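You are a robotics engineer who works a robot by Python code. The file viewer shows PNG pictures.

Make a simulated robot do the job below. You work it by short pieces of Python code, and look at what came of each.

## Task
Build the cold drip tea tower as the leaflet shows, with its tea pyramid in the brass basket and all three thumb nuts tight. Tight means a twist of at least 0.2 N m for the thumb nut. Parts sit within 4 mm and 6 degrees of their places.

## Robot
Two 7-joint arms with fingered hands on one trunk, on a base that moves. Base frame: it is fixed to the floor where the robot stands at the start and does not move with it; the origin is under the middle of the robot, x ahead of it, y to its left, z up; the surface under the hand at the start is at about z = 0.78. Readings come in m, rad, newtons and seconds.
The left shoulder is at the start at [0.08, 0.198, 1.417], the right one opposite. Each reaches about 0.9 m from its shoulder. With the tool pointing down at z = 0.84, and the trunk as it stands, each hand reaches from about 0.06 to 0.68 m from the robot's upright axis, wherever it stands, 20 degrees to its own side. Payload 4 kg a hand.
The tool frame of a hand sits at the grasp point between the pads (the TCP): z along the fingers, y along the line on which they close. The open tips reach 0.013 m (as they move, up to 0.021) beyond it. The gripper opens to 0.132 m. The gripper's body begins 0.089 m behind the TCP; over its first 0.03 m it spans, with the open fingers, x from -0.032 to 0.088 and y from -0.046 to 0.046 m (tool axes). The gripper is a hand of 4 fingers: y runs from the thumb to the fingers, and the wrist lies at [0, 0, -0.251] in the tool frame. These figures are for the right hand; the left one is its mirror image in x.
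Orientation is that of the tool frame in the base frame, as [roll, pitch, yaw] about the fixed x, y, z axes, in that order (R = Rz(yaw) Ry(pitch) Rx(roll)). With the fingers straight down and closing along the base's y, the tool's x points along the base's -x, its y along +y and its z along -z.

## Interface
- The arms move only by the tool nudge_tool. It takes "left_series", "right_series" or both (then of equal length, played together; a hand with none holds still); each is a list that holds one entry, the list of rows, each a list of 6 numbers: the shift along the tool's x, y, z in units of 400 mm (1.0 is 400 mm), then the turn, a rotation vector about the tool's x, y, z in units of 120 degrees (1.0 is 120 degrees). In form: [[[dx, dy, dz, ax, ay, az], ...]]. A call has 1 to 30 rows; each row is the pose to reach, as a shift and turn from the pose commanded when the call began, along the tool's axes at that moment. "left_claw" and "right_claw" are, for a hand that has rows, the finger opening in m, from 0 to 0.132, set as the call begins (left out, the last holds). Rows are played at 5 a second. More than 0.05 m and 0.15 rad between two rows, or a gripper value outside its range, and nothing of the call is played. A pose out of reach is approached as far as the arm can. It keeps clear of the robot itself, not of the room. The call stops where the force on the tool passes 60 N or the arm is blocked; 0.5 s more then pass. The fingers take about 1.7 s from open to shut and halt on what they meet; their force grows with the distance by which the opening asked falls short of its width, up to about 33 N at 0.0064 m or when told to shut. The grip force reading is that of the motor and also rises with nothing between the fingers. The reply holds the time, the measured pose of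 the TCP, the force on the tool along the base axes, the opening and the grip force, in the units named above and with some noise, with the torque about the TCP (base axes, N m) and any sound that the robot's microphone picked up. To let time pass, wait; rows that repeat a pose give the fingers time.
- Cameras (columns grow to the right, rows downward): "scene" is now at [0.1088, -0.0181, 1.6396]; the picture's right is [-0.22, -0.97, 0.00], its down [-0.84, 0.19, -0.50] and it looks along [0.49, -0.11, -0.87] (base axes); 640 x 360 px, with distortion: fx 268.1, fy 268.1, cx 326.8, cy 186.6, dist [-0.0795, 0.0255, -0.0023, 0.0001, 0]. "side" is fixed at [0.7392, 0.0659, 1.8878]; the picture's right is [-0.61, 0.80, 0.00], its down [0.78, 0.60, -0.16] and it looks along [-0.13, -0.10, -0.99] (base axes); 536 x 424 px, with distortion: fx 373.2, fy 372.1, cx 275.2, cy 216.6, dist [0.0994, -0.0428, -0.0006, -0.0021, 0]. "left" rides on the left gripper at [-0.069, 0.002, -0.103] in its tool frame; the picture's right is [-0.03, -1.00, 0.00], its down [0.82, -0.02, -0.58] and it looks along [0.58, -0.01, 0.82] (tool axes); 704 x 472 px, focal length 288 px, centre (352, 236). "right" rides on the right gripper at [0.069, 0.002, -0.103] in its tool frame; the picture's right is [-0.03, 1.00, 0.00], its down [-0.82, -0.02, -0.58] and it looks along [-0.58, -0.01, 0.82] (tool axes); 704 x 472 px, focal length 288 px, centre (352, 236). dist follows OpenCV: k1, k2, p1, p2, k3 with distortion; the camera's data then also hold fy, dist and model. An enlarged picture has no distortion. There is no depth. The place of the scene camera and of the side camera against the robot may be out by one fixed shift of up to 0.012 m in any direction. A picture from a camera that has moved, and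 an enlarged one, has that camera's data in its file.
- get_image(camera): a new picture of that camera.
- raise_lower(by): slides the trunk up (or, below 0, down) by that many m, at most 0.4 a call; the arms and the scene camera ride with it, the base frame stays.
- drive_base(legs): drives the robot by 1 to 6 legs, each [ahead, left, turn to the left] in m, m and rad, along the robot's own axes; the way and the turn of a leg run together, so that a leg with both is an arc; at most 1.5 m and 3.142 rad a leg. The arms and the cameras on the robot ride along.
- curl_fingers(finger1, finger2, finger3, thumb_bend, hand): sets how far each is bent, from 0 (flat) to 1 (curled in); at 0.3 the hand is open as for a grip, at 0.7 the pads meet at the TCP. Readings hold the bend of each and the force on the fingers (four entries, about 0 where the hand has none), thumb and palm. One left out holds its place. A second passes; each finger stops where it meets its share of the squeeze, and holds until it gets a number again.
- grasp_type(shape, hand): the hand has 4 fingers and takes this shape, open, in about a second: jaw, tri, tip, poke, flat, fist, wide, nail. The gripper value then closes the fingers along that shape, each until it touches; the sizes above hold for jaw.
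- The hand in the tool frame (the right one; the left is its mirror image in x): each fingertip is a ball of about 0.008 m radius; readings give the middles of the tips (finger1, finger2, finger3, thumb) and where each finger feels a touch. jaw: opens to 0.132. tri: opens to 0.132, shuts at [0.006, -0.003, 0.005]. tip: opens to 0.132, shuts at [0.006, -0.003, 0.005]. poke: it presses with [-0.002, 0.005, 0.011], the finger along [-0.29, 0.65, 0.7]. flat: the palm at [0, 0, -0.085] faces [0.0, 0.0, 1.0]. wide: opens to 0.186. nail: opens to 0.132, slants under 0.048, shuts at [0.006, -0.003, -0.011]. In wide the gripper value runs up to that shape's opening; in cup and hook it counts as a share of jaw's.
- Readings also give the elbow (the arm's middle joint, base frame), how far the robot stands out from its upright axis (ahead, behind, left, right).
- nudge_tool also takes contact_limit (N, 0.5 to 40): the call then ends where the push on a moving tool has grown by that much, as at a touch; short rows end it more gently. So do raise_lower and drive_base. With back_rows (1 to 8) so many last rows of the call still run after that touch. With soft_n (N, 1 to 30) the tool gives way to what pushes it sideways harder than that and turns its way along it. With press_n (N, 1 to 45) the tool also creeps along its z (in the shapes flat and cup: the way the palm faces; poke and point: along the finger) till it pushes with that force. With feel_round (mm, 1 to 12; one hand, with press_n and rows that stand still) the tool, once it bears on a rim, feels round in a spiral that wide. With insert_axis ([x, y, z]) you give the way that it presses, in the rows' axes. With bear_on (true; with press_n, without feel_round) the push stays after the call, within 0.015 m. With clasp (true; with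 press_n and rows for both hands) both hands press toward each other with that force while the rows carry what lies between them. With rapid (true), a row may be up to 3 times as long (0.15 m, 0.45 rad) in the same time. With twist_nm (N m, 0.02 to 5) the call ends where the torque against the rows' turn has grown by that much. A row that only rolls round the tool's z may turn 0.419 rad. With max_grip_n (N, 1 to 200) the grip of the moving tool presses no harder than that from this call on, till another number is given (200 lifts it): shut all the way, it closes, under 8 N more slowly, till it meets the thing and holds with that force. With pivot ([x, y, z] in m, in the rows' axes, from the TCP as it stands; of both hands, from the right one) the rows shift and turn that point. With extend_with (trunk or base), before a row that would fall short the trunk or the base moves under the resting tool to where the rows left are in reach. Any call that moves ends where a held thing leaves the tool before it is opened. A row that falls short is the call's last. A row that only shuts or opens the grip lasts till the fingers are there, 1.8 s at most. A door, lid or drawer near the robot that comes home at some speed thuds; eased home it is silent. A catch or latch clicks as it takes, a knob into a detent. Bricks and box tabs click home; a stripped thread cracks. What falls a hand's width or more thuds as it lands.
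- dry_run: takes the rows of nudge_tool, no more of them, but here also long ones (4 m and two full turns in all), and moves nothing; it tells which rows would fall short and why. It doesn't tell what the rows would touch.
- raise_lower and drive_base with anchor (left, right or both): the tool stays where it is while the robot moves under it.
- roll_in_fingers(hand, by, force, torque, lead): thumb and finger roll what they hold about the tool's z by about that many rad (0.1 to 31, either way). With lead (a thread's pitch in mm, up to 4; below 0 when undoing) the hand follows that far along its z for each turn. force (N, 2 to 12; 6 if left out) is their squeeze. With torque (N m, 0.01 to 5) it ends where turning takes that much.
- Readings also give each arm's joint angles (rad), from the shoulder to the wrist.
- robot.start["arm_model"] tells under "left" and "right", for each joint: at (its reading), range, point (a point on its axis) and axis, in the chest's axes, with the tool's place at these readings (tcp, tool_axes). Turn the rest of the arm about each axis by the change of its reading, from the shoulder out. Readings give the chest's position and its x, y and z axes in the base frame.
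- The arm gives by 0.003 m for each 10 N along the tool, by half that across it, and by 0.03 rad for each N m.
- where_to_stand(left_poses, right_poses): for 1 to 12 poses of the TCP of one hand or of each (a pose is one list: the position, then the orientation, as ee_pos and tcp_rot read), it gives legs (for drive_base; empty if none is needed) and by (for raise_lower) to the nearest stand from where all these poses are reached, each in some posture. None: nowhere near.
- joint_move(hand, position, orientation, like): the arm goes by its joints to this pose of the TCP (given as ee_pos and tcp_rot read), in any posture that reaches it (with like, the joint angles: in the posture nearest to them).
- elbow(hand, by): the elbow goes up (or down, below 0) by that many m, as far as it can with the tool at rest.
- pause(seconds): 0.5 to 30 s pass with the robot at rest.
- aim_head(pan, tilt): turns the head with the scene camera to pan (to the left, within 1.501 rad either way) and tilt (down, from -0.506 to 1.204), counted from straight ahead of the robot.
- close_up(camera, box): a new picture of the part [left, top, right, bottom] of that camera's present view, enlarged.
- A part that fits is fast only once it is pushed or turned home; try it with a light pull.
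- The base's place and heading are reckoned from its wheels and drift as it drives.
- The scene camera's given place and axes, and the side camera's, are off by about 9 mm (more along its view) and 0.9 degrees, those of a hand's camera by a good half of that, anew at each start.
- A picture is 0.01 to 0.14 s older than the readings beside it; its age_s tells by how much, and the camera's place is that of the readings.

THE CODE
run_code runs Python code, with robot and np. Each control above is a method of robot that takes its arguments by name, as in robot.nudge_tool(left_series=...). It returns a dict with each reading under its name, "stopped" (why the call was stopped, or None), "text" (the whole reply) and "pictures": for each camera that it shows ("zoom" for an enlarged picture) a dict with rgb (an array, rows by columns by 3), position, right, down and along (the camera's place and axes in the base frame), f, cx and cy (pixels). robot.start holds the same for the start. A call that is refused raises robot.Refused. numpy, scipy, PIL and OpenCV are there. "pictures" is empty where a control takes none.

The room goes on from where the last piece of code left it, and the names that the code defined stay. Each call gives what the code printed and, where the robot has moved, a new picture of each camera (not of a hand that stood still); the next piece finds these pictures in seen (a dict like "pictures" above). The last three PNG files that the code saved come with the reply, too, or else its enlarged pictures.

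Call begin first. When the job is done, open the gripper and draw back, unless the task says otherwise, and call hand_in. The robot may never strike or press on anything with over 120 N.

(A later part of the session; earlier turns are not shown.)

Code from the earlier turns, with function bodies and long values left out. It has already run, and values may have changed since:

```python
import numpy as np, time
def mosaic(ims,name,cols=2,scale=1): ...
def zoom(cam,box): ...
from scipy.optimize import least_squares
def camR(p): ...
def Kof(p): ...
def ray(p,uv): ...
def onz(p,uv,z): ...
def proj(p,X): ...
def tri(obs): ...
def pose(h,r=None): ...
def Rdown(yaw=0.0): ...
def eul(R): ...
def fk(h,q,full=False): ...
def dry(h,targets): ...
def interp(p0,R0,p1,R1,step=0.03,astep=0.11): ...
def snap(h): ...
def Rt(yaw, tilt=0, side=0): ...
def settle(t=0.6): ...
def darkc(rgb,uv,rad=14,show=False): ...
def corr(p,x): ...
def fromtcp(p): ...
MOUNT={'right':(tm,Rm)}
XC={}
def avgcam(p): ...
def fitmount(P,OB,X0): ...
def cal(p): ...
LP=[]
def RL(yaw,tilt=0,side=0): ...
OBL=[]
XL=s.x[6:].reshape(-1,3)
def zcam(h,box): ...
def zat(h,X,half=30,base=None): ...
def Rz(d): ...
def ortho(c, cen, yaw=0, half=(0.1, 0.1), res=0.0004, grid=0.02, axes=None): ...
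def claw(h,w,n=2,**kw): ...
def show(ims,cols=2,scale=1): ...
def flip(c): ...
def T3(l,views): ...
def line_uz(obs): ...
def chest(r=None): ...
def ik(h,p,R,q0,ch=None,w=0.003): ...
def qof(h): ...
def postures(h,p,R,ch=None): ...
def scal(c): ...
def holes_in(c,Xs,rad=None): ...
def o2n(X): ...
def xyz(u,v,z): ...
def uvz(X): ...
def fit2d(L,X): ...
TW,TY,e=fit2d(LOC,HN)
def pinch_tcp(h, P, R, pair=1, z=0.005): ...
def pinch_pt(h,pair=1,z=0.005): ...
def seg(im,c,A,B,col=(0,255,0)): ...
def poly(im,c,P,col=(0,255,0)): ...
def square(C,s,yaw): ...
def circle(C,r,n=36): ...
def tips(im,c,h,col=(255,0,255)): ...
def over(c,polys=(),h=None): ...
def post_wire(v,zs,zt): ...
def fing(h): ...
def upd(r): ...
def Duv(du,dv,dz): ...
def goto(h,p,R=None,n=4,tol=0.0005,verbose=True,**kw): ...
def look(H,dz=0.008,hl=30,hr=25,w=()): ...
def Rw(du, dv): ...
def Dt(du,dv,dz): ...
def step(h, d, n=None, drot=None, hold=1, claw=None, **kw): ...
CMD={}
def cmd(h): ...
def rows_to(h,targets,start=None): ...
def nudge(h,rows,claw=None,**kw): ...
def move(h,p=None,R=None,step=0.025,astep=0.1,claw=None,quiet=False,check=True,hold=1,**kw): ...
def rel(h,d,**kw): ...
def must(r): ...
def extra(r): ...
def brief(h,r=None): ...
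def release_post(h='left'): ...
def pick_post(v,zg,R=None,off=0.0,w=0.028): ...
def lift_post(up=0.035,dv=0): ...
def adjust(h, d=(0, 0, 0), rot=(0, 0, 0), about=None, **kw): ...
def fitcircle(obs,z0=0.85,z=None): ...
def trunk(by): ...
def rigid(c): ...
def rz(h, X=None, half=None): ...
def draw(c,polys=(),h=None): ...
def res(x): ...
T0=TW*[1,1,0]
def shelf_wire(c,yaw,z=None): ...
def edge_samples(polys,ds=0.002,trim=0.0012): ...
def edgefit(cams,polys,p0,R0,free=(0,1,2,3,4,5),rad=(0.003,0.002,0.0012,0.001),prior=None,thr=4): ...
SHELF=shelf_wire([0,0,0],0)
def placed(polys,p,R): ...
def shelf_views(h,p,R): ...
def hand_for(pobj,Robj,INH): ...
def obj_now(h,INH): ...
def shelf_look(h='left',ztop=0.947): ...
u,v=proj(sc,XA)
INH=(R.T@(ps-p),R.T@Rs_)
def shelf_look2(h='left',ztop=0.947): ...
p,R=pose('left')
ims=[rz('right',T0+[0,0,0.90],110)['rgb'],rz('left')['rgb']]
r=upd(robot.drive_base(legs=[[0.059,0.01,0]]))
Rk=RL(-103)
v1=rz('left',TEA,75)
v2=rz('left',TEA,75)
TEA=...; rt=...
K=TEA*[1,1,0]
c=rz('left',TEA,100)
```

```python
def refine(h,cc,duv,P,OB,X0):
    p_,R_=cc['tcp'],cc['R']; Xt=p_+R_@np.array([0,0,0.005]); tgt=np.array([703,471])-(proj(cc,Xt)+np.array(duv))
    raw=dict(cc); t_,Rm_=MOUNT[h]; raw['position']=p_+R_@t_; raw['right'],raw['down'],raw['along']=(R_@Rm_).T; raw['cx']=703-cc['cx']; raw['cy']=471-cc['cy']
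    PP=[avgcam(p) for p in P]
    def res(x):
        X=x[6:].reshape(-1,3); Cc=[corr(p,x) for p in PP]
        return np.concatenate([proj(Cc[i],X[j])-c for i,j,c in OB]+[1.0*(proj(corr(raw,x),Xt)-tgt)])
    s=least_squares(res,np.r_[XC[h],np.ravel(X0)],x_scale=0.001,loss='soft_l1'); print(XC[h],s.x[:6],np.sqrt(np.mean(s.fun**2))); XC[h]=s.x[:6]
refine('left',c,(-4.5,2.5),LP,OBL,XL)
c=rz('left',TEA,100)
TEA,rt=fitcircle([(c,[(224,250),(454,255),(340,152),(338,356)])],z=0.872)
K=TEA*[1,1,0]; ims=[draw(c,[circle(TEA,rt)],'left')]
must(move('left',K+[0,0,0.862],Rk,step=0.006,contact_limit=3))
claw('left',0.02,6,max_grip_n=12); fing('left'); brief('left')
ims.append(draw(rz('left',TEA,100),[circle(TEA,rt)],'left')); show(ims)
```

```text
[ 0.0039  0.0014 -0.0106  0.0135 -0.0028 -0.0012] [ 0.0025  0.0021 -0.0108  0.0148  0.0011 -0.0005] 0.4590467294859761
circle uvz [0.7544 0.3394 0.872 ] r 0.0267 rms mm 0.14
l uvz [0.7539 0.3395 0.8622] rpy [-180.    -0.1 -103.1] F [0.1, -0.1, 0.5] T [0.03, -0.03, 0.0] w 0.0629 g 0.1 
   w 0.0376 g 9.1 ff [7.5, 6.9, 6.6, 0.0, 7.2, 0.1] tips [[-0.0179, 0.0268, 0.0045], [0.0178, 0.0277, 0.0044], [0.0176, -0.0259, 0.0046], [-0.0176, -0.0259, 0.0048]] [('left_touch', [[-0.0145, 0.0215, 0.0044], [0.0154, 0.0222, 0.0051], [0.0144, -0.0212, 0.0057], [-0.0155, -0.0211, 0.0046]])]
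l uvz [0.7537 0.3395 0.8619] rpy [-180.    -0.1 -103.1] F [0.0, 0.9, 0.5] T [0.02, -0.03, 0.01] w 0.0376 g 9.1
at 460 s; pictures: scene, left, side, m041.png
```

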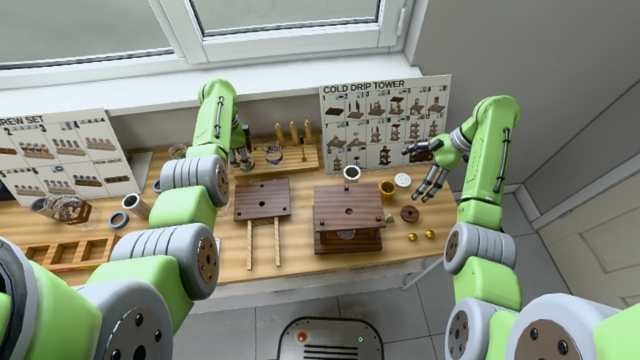

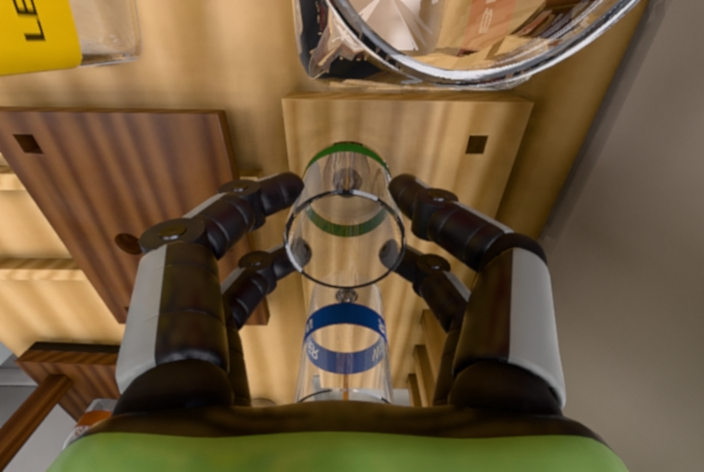

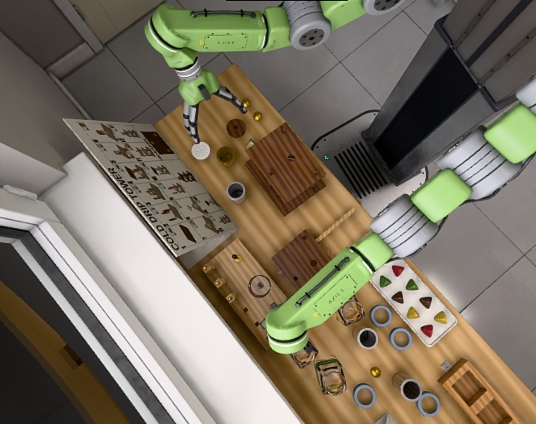

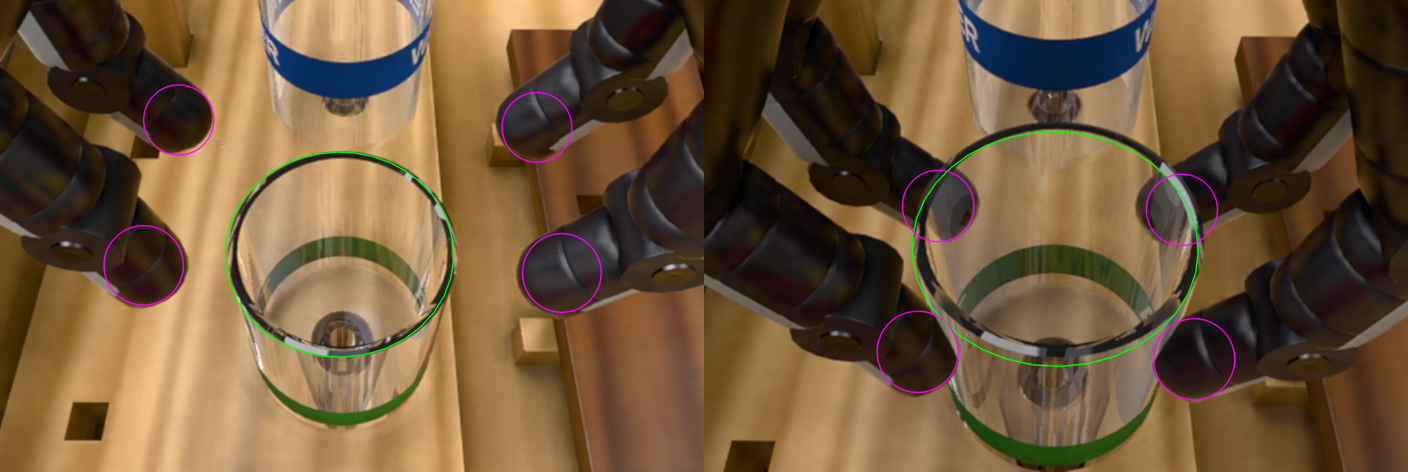

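```python
must(rel('left',[0,0,0.035],step=0.005,contact_limit=6)); rel('left',Duv(-0.03,-0.015,0.07),step=0.015); fing('left')
move('left',xyz(0.60,0.27,1.0),Rk)
r=upd(robot.raise_lower(by=0.07)); CMD.clear(); print(r['chest position']); brief('left'); brief('right')
move('right',xyz(0.50,-0.17,0.99),Rt(72,22)); settle(); print(qof('right'))
S1=T0+[0,0,0.9345]
cams=[rz('right',S1+Dt(0.02,0,0),95)]
ps,Rs_=edgefit(cams,[SHELF[0],SHELF[1]],S1,Rz(TY),free=(0,1,2,5),rad=(0.005,0.003,0.0015,0.001))
show([draw(cams[0],placed(SHELF,ps,Rs_)),rz('right',pose('left')[0]-[0,0,0.03],60)['rgb']])
```

```text
l uvz [0.7525 0.3401 0.8974] rpy [-180.    0. -103.] F [0.2, -0.3, -1.2] T [-0.02, 0.0, 0.0] w 0.0377 g 12.4 
l uvz [0.7243 0.324  0.9653] rpy [-180.     0.  -103.1] F [-1.0, -0.2, -1.5] T [0.0, 0.0, -0.01] w 0.0377 g 12.3 
   w 0.0377 g 12.3 ff [10.2, 10.9, 10.5, 0.1, 11.0, 0.0] tips [[-0.0177, 0.0258, 0.0046], [0.0176, 0.0259, 0.0041], [0.019, -0.025, 0.0057], [-0.0178, -0.0256, 0.0053]] [('left_touch', [[-0.0166, 0.0227, 0.0054], [0.0146, 0.0226, 0.0031], [0.0162, -0.0211, 0.0055], [-0.0152, -0.0214, 0.0052]])]
l uvz [0.6013 0.2697 1.0003] rpy [ 179.8    0.1 -102.8] F [0.4, -0.1, -0.8] T [-0.01, 0.0, 0.0] w 0.0376 g 12.1 
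[0.0954, 0.121, 1.4146]
l uvz [0.6015 0.2696 1.0709] rpy [ 179.8    0.1 -102.8] F [-0.6, 0.3, 0.0] T [0.0, 0.03, -0.01] w 0.0376 g 11.6 
r uvz [ 0.5611 -0.1691  1.0099] rpy [-179.7   28.1 -107.7] F [0.0, 0.2, 0.1] T [0.03, 0.0, 0.01] w 0.1301 g 0.0 
r uvz [ 0.5036 -0.1705  0.9908] rpy [-179.7   22.1 -107.9] F [-0.2, -0.2, -0.9] T [0.0, 0.02, 0.01] w 0.1301 g 0.0 
[ 0.302 -0.091  0.871  1.103  1.511 -2.66  -2.26 ]
fit n 111 med mm 0.188 shift(tower) mm [-1.67 -0.4   0.46] rot deg [0.   0.   0.31]
at 468 s; pictures: scene, right, left, side, m042.png
```

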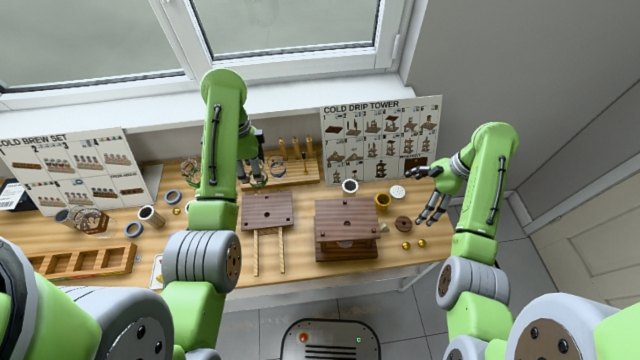

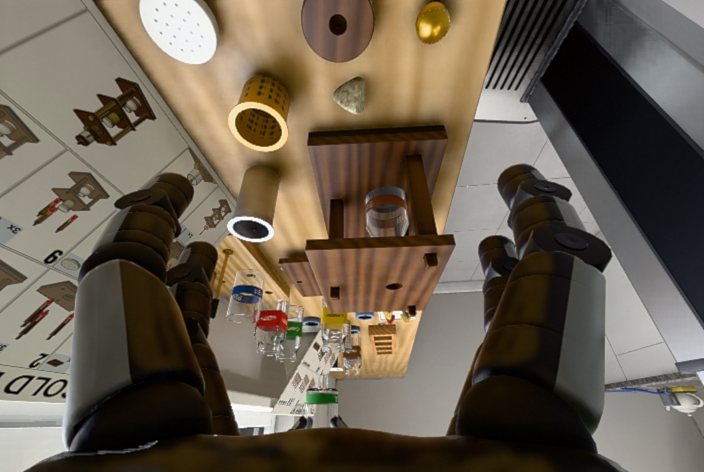

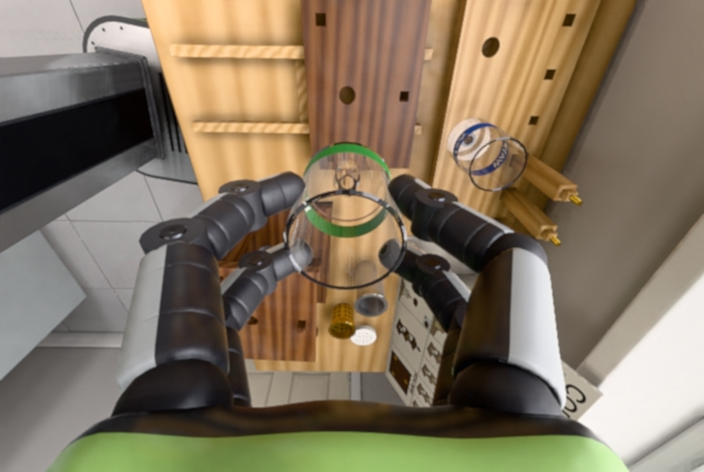

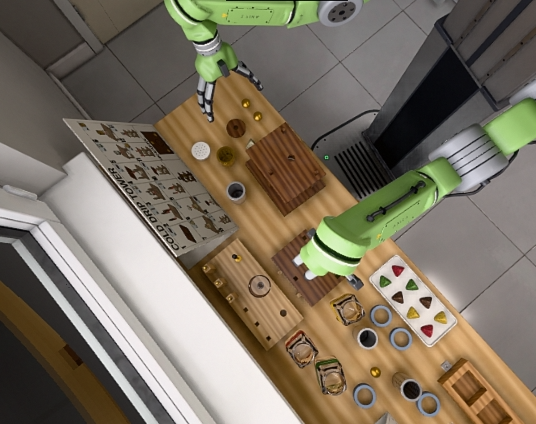

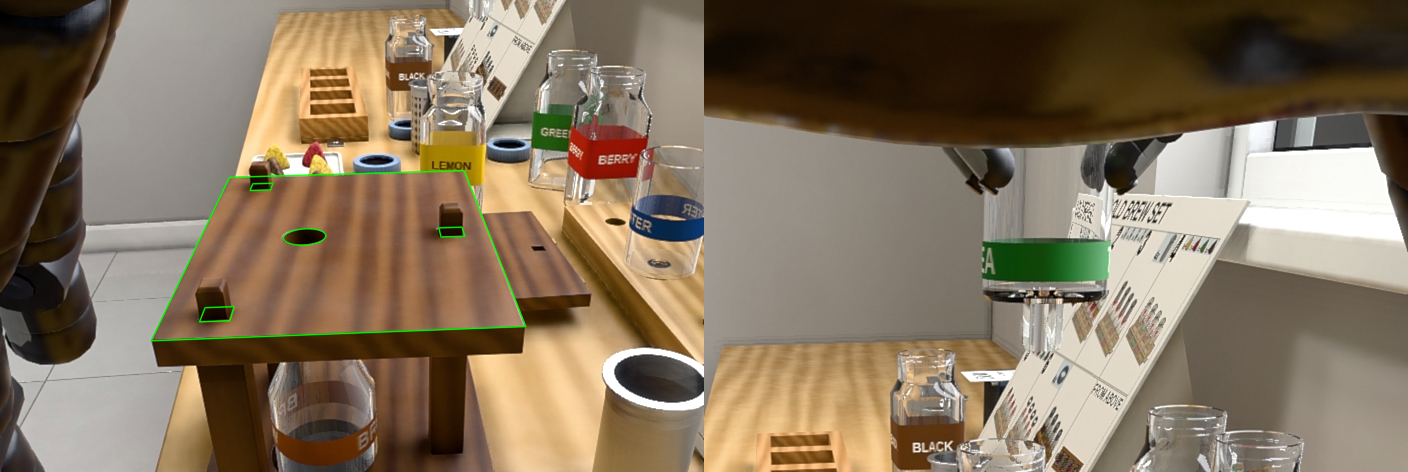

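```python
S1=ps.copy(); TY1=TY+0.2; K=S1*[1,1,0]; Rk=RL(TY-90)
move('left',K+[0,0,1.05],Rk)
must(move('left',K+[0,0,1.015],Rk,step=0.006,contact_limit=3)); settle()
def vguide(c,X,r,z0=-0.0,z1=0.04,ax=(1,0)):
    im=c['rgb'].copy()
    for s_ in(-1,1): seg(im,c,X+Dt(s_*r*ax[0],s_*r*ax[1],z0),X+Dt(s_*r*ax[0],s_*r*ax[1],z1))
    return im
sc=snap('scene'); u,v=proj(sc,S1)
show([vguide(rz('right',S1+[0,0,0.012],30),S1,0.0097),draw(rz('left',S1+[0,0,0.005],45),[circle(S1,0.0097)]),zoom('scene',[u-25,v-16,u+25,v+12])['rgb']])
```

```text
l uvz [0.4696 0.0319 1.0506] rpy [-179.7   -0.2 -105.8] F [-0.1, 0.3, -1.0] T [0.02, 0.0, -0.02] w 0.0376 g 12.2 
l uvz [0.4719 0.0352 1.0153] rpy [-179.9   -0.1 -106.3] F [0.4, 0.2, -1.9] T [0.03, -0.01, -0.02] w 0.0376 g 11.9
at 474 s; pictures: scene, left, side, m043.png
```

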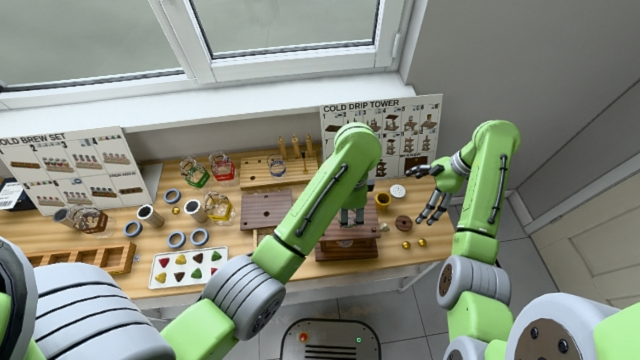

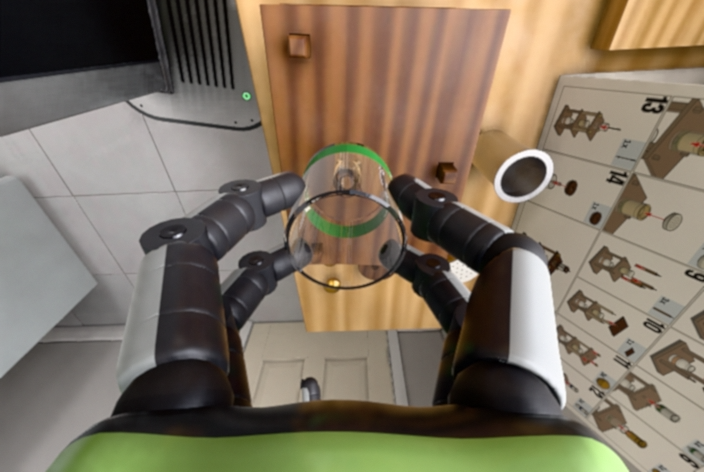

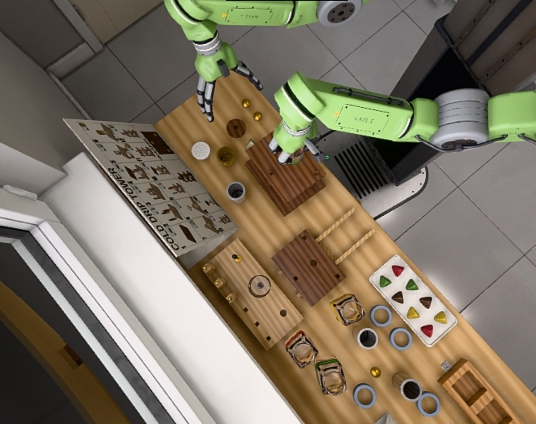

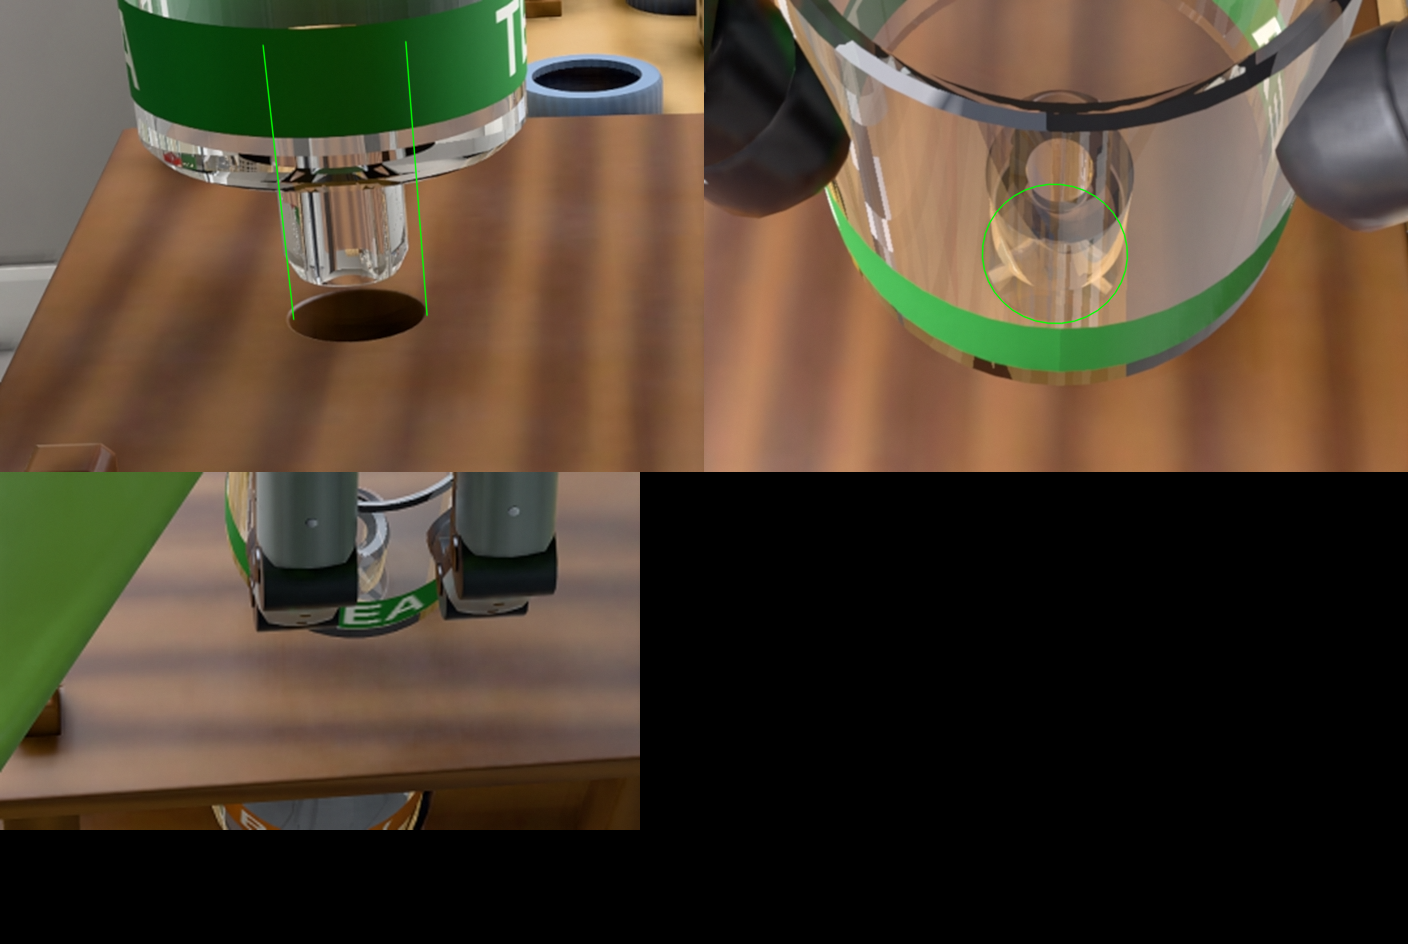

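```python
cb=rz('left'); 
ps,Rs_=edgefit([cb],[SHELF[0]],S1,Rz(TY1),free=(0,1,5),rad=(0.004,0.002,0.001))
c=rz('left',S1+[0,0,0.005],45); p,R=cmd('left')
for dz in(0.052,0.054): print('nozzle top',Rz(TY).T@(onz(c,(1060-704,168),p[2]-dz)-ps)*1000)
print('tcp',Rz(TY).T@(p-ps)*1000)
cr=rz('right',S1+[0,0,0.012],30)
X,e=tri([(cr,(346,258)),(c,(1060-704,236))]); print(Rz(TY).T@(X-ps)*1000,e)
show([draw(cb,placed(SHELF,ps,Rs_)),draw(c,[circle(p-[0,0,0.053],0.009),circle(p-[0,0,0.073],0.009)])])
```

```text
fit n 47 med mm 0.367 shift(tower) mm [-0.18  1.11  0.  ] rot deg [ 0.    0.   -0.04]
nozzle top [-0.1743 -0.6157 28.1268]
nozzle top [-0.1906 -1.5071 26.1268]
tcp [ 0.2316 -0.8362 80.1268]
[-0.8103  0.0823  8.6622] [0.3, 0.3]
at 474 s; pictures: m044.png
```

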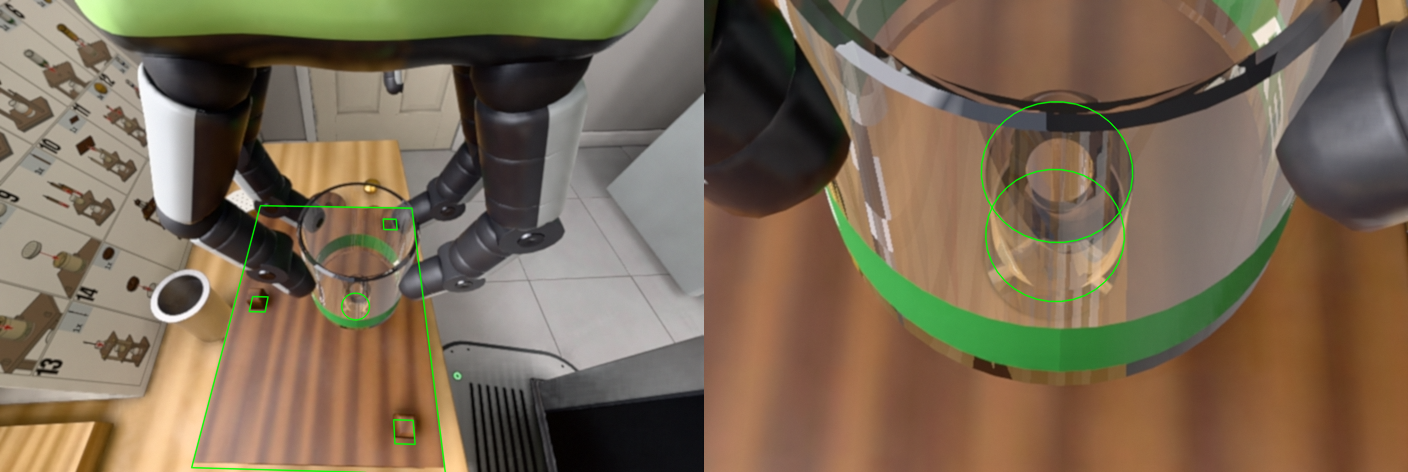

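```python
adjust('left',(0.5,0.7,0))
r=rel('left',[0,0,-0.034],step=0.0013,contact_limit=3.5); z=pose('left')[0][2]; print(z)
ims=[rz('right',S1+[0,0,0.01],60)['rgb']]
if z<0.992:
    claw('left',0.06,6); must(rel('left',[0,0,0.04],step=0.006,contact_limit=3)); 
    ims.append(rz('right',S1+[0,0,0.02],70)['rgb'])
show(ims)
```

```text
l uvz [0.473  0.0358 1.0141] rpy [-179.9   -0.1 -106.3] F [-0.2, -0.1, 0.6] T [0.05, -0.01, -0.04] w 0.0376 g 11.8 
l uvz [0.4724 0.0363 1.0091] rpy [-179.9    0.  -106.3] F [0.4, 0.4, -0.3] T [0.0, 0.03, 0.01] w 0.0376 g 11.3 STOP stopped in row 7 (left hand): the force on the tool changed by as much as w
1.0091
at 477 s; pictures: scene, left, side, m045.png
```

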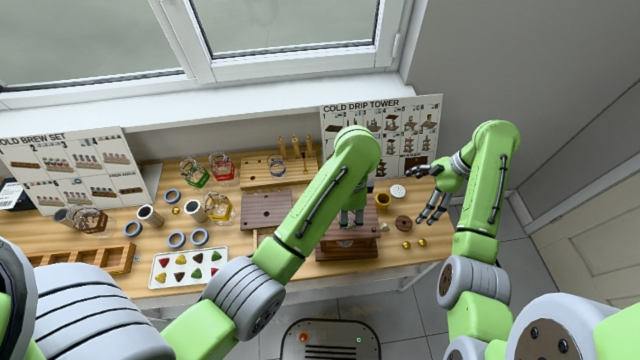

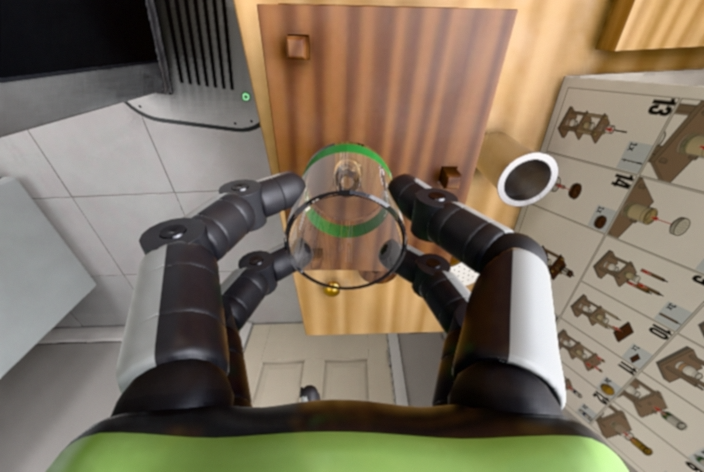

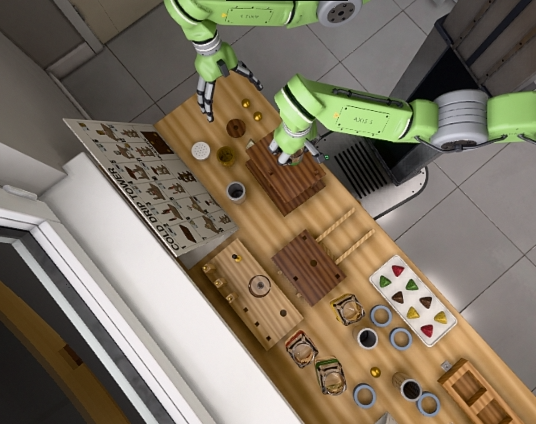

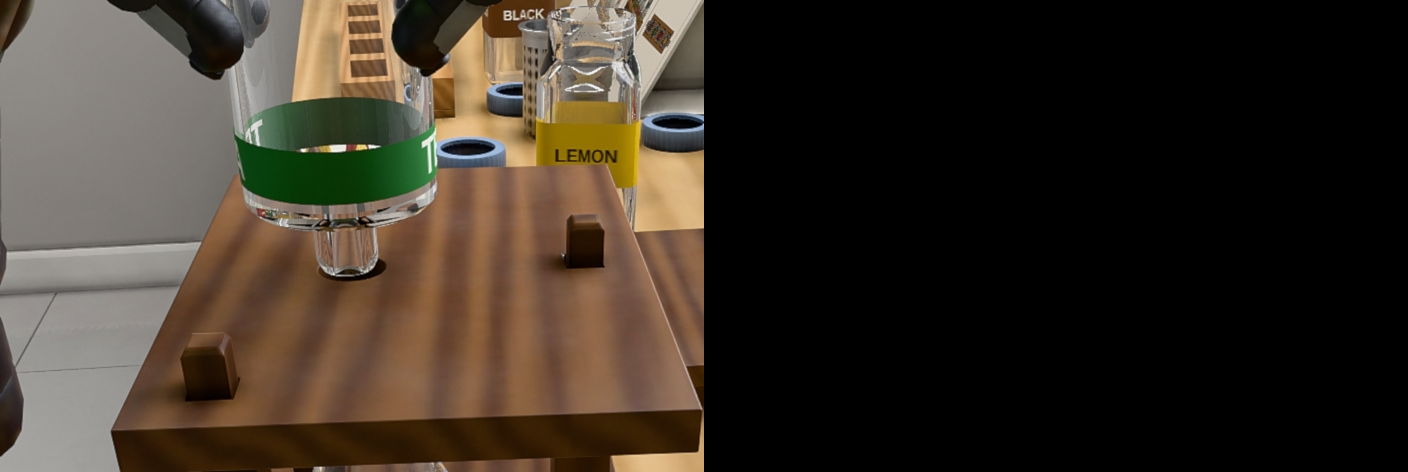

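```python
ims=[vguide(rz('right',S1+[0,0,0.008],22),S1,0.0097)]
rel('left',[0,0,0.002],quiet=True); adjust('left',(1.2,0,0),hold=3); settle()
ims.append(vguide(rz('right',S1+[0,0,0.008],22),S1,0.0097)); show(ims)
```

```text
l uvz [0.4739 0.0366 1.0083] rpy [-179.9   -0.1 -106.3] F [0.6, 0.1, -1.0] T [0.02, 0.02, -0.02] w 0.0377 g 12.2
at 480 s; pictures: scene, side, m046.png
```

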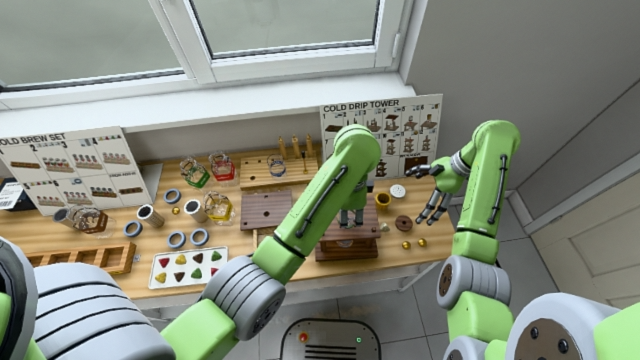

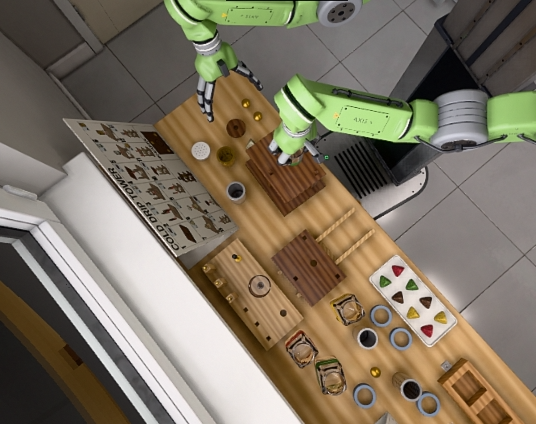

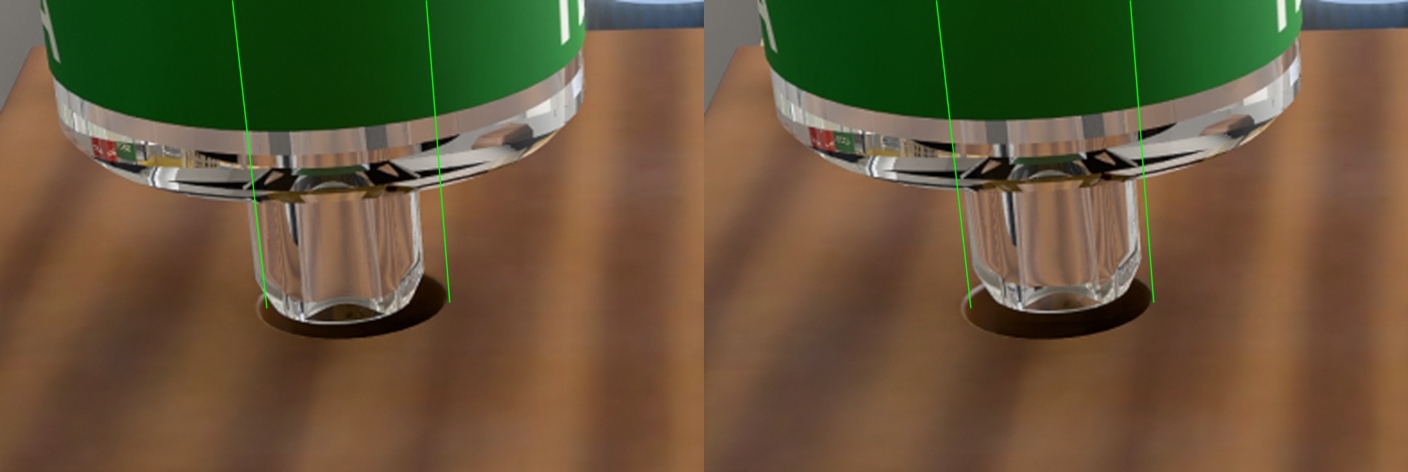

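```python
r=rel('left',[0,0,-0.028],step=0.0012,contact_limit=3.5); z=pose('left')[0][2]; print(z)
ims=[vguide(rz('right',S1+[0,0,0.008],22),S1,0.0097)]
if z<0.993:
    claw('left',0.06,6); must(rel('left',[0,0,0.04],step=0.006,contact_limit=3)); 
    ims.append(rz('right',S1+[0,0,0.02],70)['rgb'])
show(ims)
```

```text
l uvz [0.4735 0.0354 1.0083] rpy [-180.    -0.1 -106.3] F [0.2, 0.3, -0.6] T [0.0, 0.04, -0.01] w 0.0377 g 12.1 STOP stopped in row 5 (left hand): the force on the tool changed by as much as w
1.0083
at 481 s; pictures: scene, side, m047.png
```

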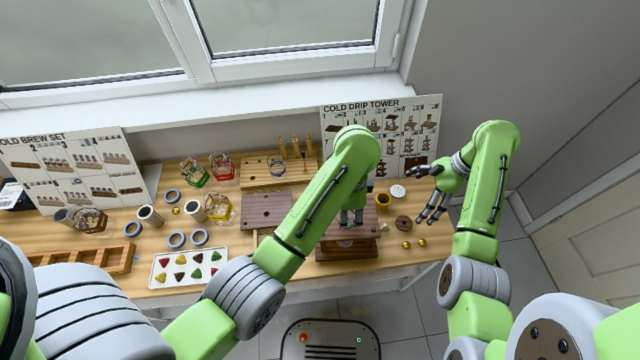

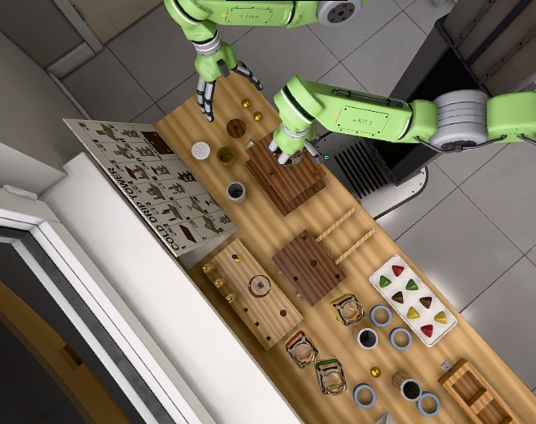

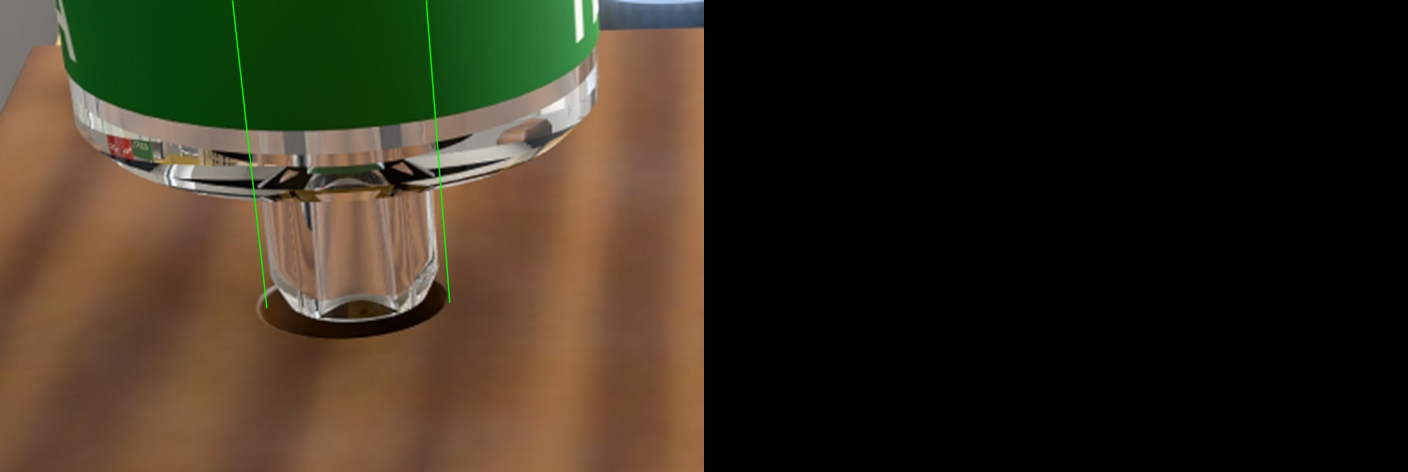

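```python
rel('left',[0,0,0.002],quiet=True); adjust('left',(-0.2,-1.3,0),hold=3)
r=rel('left',[0,0,-0.028],step=0.0012,contact_limit=3.5); z=pose('left')[0][2]; print(z)
ims=[vguide(rz('right',S1+[0,0,0.008],22),S1,0.0097)]
if z<0.993:
    claw('left',0.06,6); must(rel('left',[0,0,0.04],step=0.006,contact_limit=3)); 
    ims.append(rz('right',S1+[0,0,0.02],70)['rgb'])
show(ims)
```

```text
l uvz [0.4748 0.0349 1.0097] rpy [-179.9   -0.1 -106.3] F [0.2, -0.5, -0.8] T [0.02, 0.02, -0.03] w 0.0373 g 12.3 
l uvz [0.4748 0.0353 0.9871] rpy [-179.9   -0.1 -106.3] F [-0.1, -0.5, 0.0] T [0.01, -0.03, -0.02] w 0.0377 g 12.7 STOP stopped in row 21 (left hand): the force on the tool changed by as much as 
0.9871
l uvz [0.4745 0.0353 1.0275] rpy [-179.9   -0.1 -106.3] F [-0.7, -1.1, 0.0] T [-0.01, 0.01, 0.01] w 0.0604 g 0.0
at 492 s; pictures: scene, left, side, m048.png
```

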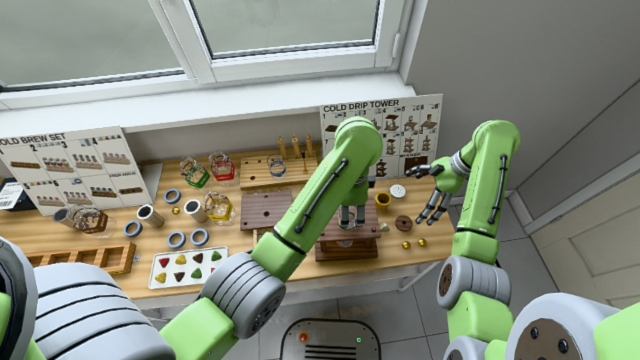

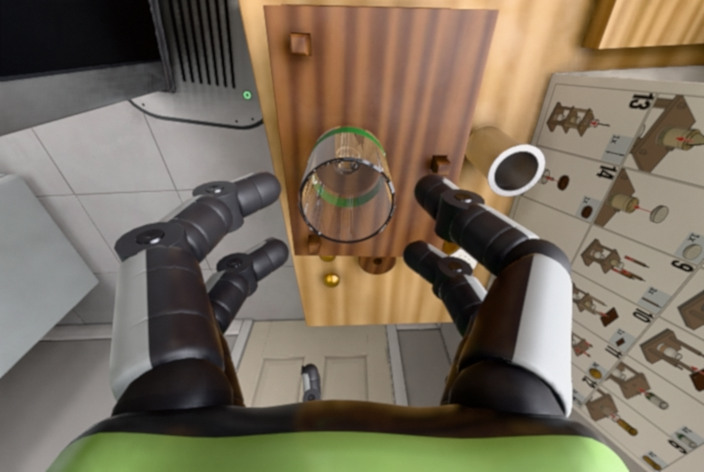

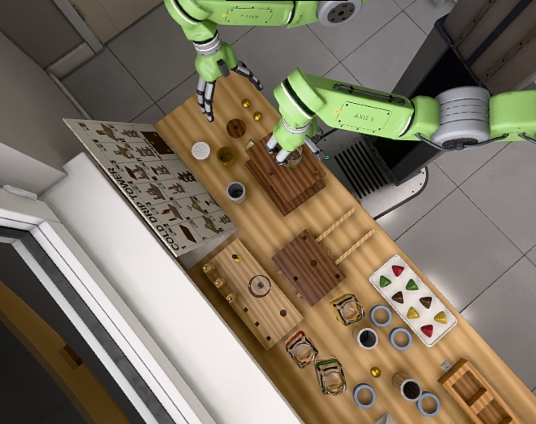

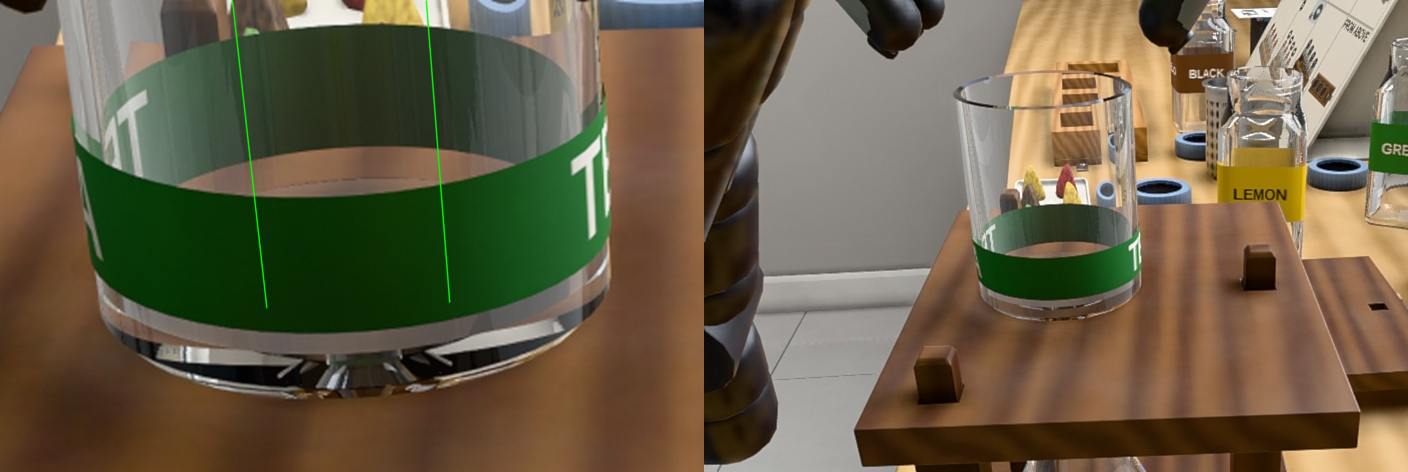

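```python
rel('left',[0,0,0.02],quiet=True); move('left',xyz(0.50,0.18,1.045),RL(-104,15),claw=0.132); move('left',xyz(0.505,0.225,1.0),RL(-106,28))
Bk=xyz(0.5895,-0.115,0.835)
move('right',xyz(0.58,-0.19,0.92),Rt(74,15)); settle(); v1=rz('right',Bk-[0,0,0.015],75); v1b=rz('right')
move('right',xyz(0.50,-0.22,0.90),Rt(15,15)); settle(); v2=rz('right',Bk-[0,0,0.015],65); v2b=rz('right')
show([draw(v,[circle(Bk,0.0265)]) for v in(v1,v2)]+[v1b['rgb'],v2b['rgb']])
```

```text
l uvz [0.4995 0.1798 1.0463] rpy [-179.9  -14.8 -103.9] F [-0.3, 0.3, -0.2] T [0.03, 0.02, 0.0] w 0.1322 g 0.2 
l uvz [0.5064 0.2248 1.0002] rpy [ 179.8  -27.8 -105.7] F [0.0, 0.1, 0.4] T [-0.05, 0.01, -0.01] w 0.1322 g 0.1 
r uvz [ 0.5815 -0.1924  0.9202] rpy [ 179.7   15.1 -105.9] F [-0.6, 0.8, 0.1] T [-0.02, -0.01, 0.0] w 0.1301 g 0.0 
r uvz [ 0.5008 -0.2193  0.9003] rpy [-180.    15.2 -165.2] F [0.1, 0.7, 0.3] T [0.0, 0.0, -0.02] w 0.1301 g 0.1
at 502 s; pictures: scene, right, left, side, m049.png
```

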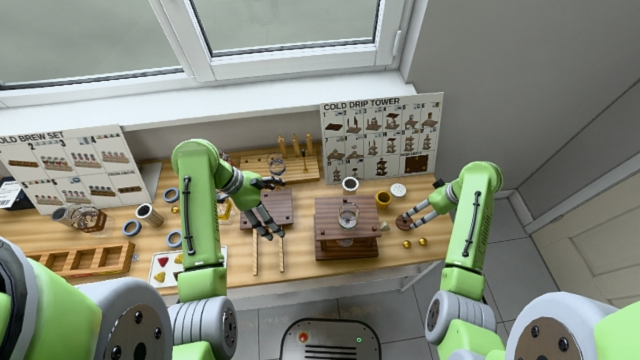

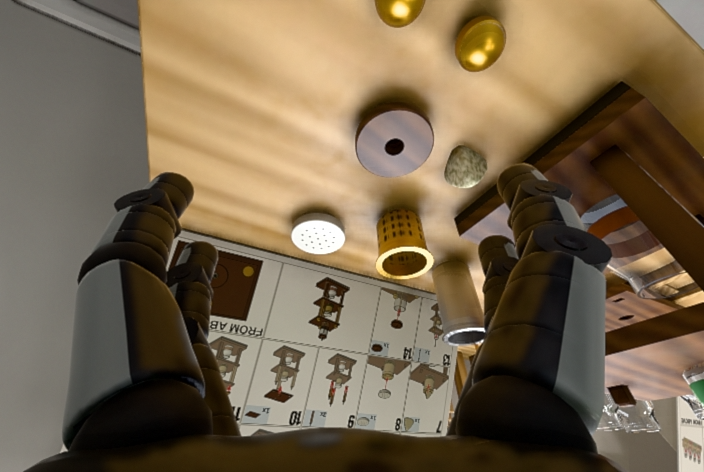

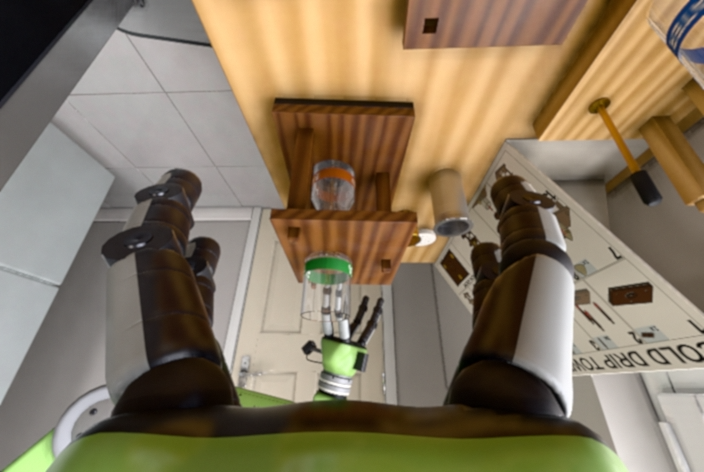

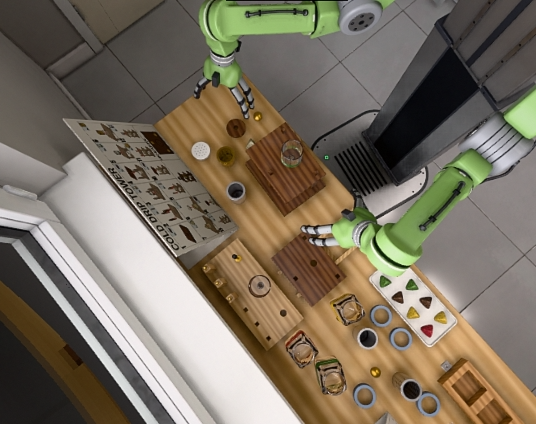

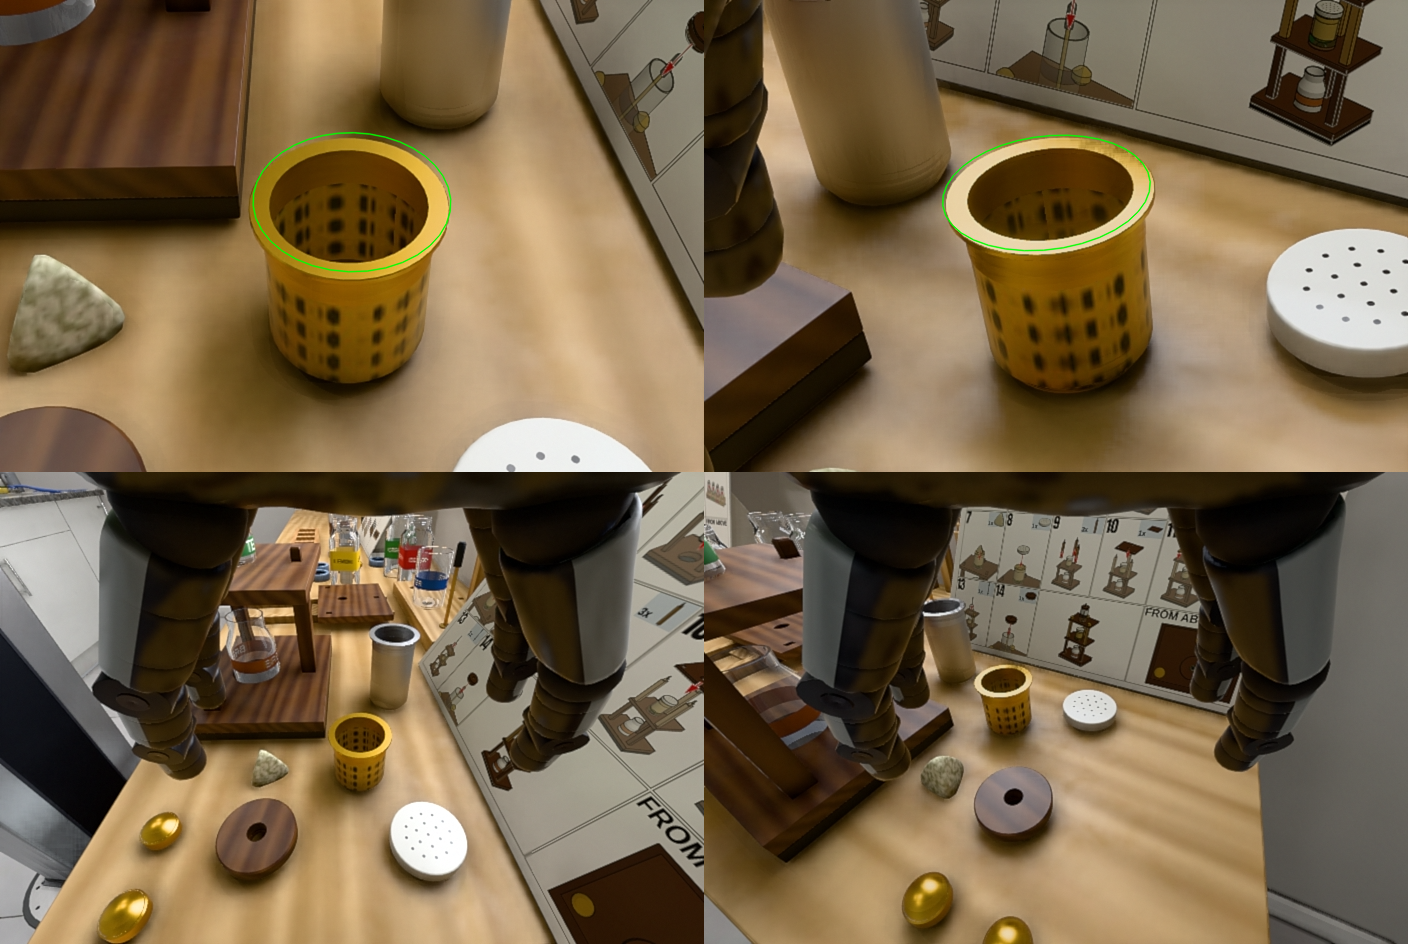

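```python
RING=[circle([0,0,0],0.0266,48),circle([0,0,0],0.021,48)]
pb,_=edgefit([v1,v2],RING,Bk,np.eye(3),free=(0,1,2),rad=(0.002,0.0015,0.001)); print(uvz(pb))
ims=[draw(v,placed(RING,pb,np.eye(3))) for v in(v1,v2)]
Rb=Rt(74); K=pb*[1,1,0]
move('right',xyz(0.58,-0.17,0.96),Rb,claw=0.062); move('right',K+[0,0,0.96],Rb)
must(move('right',K+[0,0,0.87],Rb,step=0.01,contact_limit=3)); settle()
c=rz('right',pb,90); pb2,_=edgefit([c],RING,pb,np.eye(3),free=(0,1,2),rad=(0.002,0.0015,0.001)); print(uvz(pb2))
show(ims+[draw(c,placed(RING,pb2,np.eye(3)),'right')])
```

```text
fit n 191 med mm 0.157 shift(tower) mm [-0.98 -2.29  0.24] rot deg [0. 0. 0.]
[ 0.5884 -0.1172  0.8352]
r uvz [ 0.5822 -0.1717  0.961 ] rpy [-179.9   -0.2 -105.7] F [-0.7, 0.0, -0.5] T [-0.01, 0.01, 0.01] w 0.0613 g 0.1 
r uvz [ 0.5884 -0.1176  0.96  ] rpy [-179.9   -0.2 -105.8] F [-0.3, 0.8, 0.1] T [0.01, 0.03, 0.02] w 0.0613 g 0.1 
r uvz [ 0.5895 -0.1151  0.8706] rpy [-180.     0.2 -106.1] F [0.2, 0.5, -0.8] T [-0.01, -0.01, -0.02] w 0.0613 g 0.1 
fit n 96 med mm 0.111 shift(tower) mm [ 2.3  -1.49  0.55] rot deg [0. 0. 0.]
[ 0.5906 -0.1188  0.8358]
at 510 s; pictures: scene, right, side, m050.png
```

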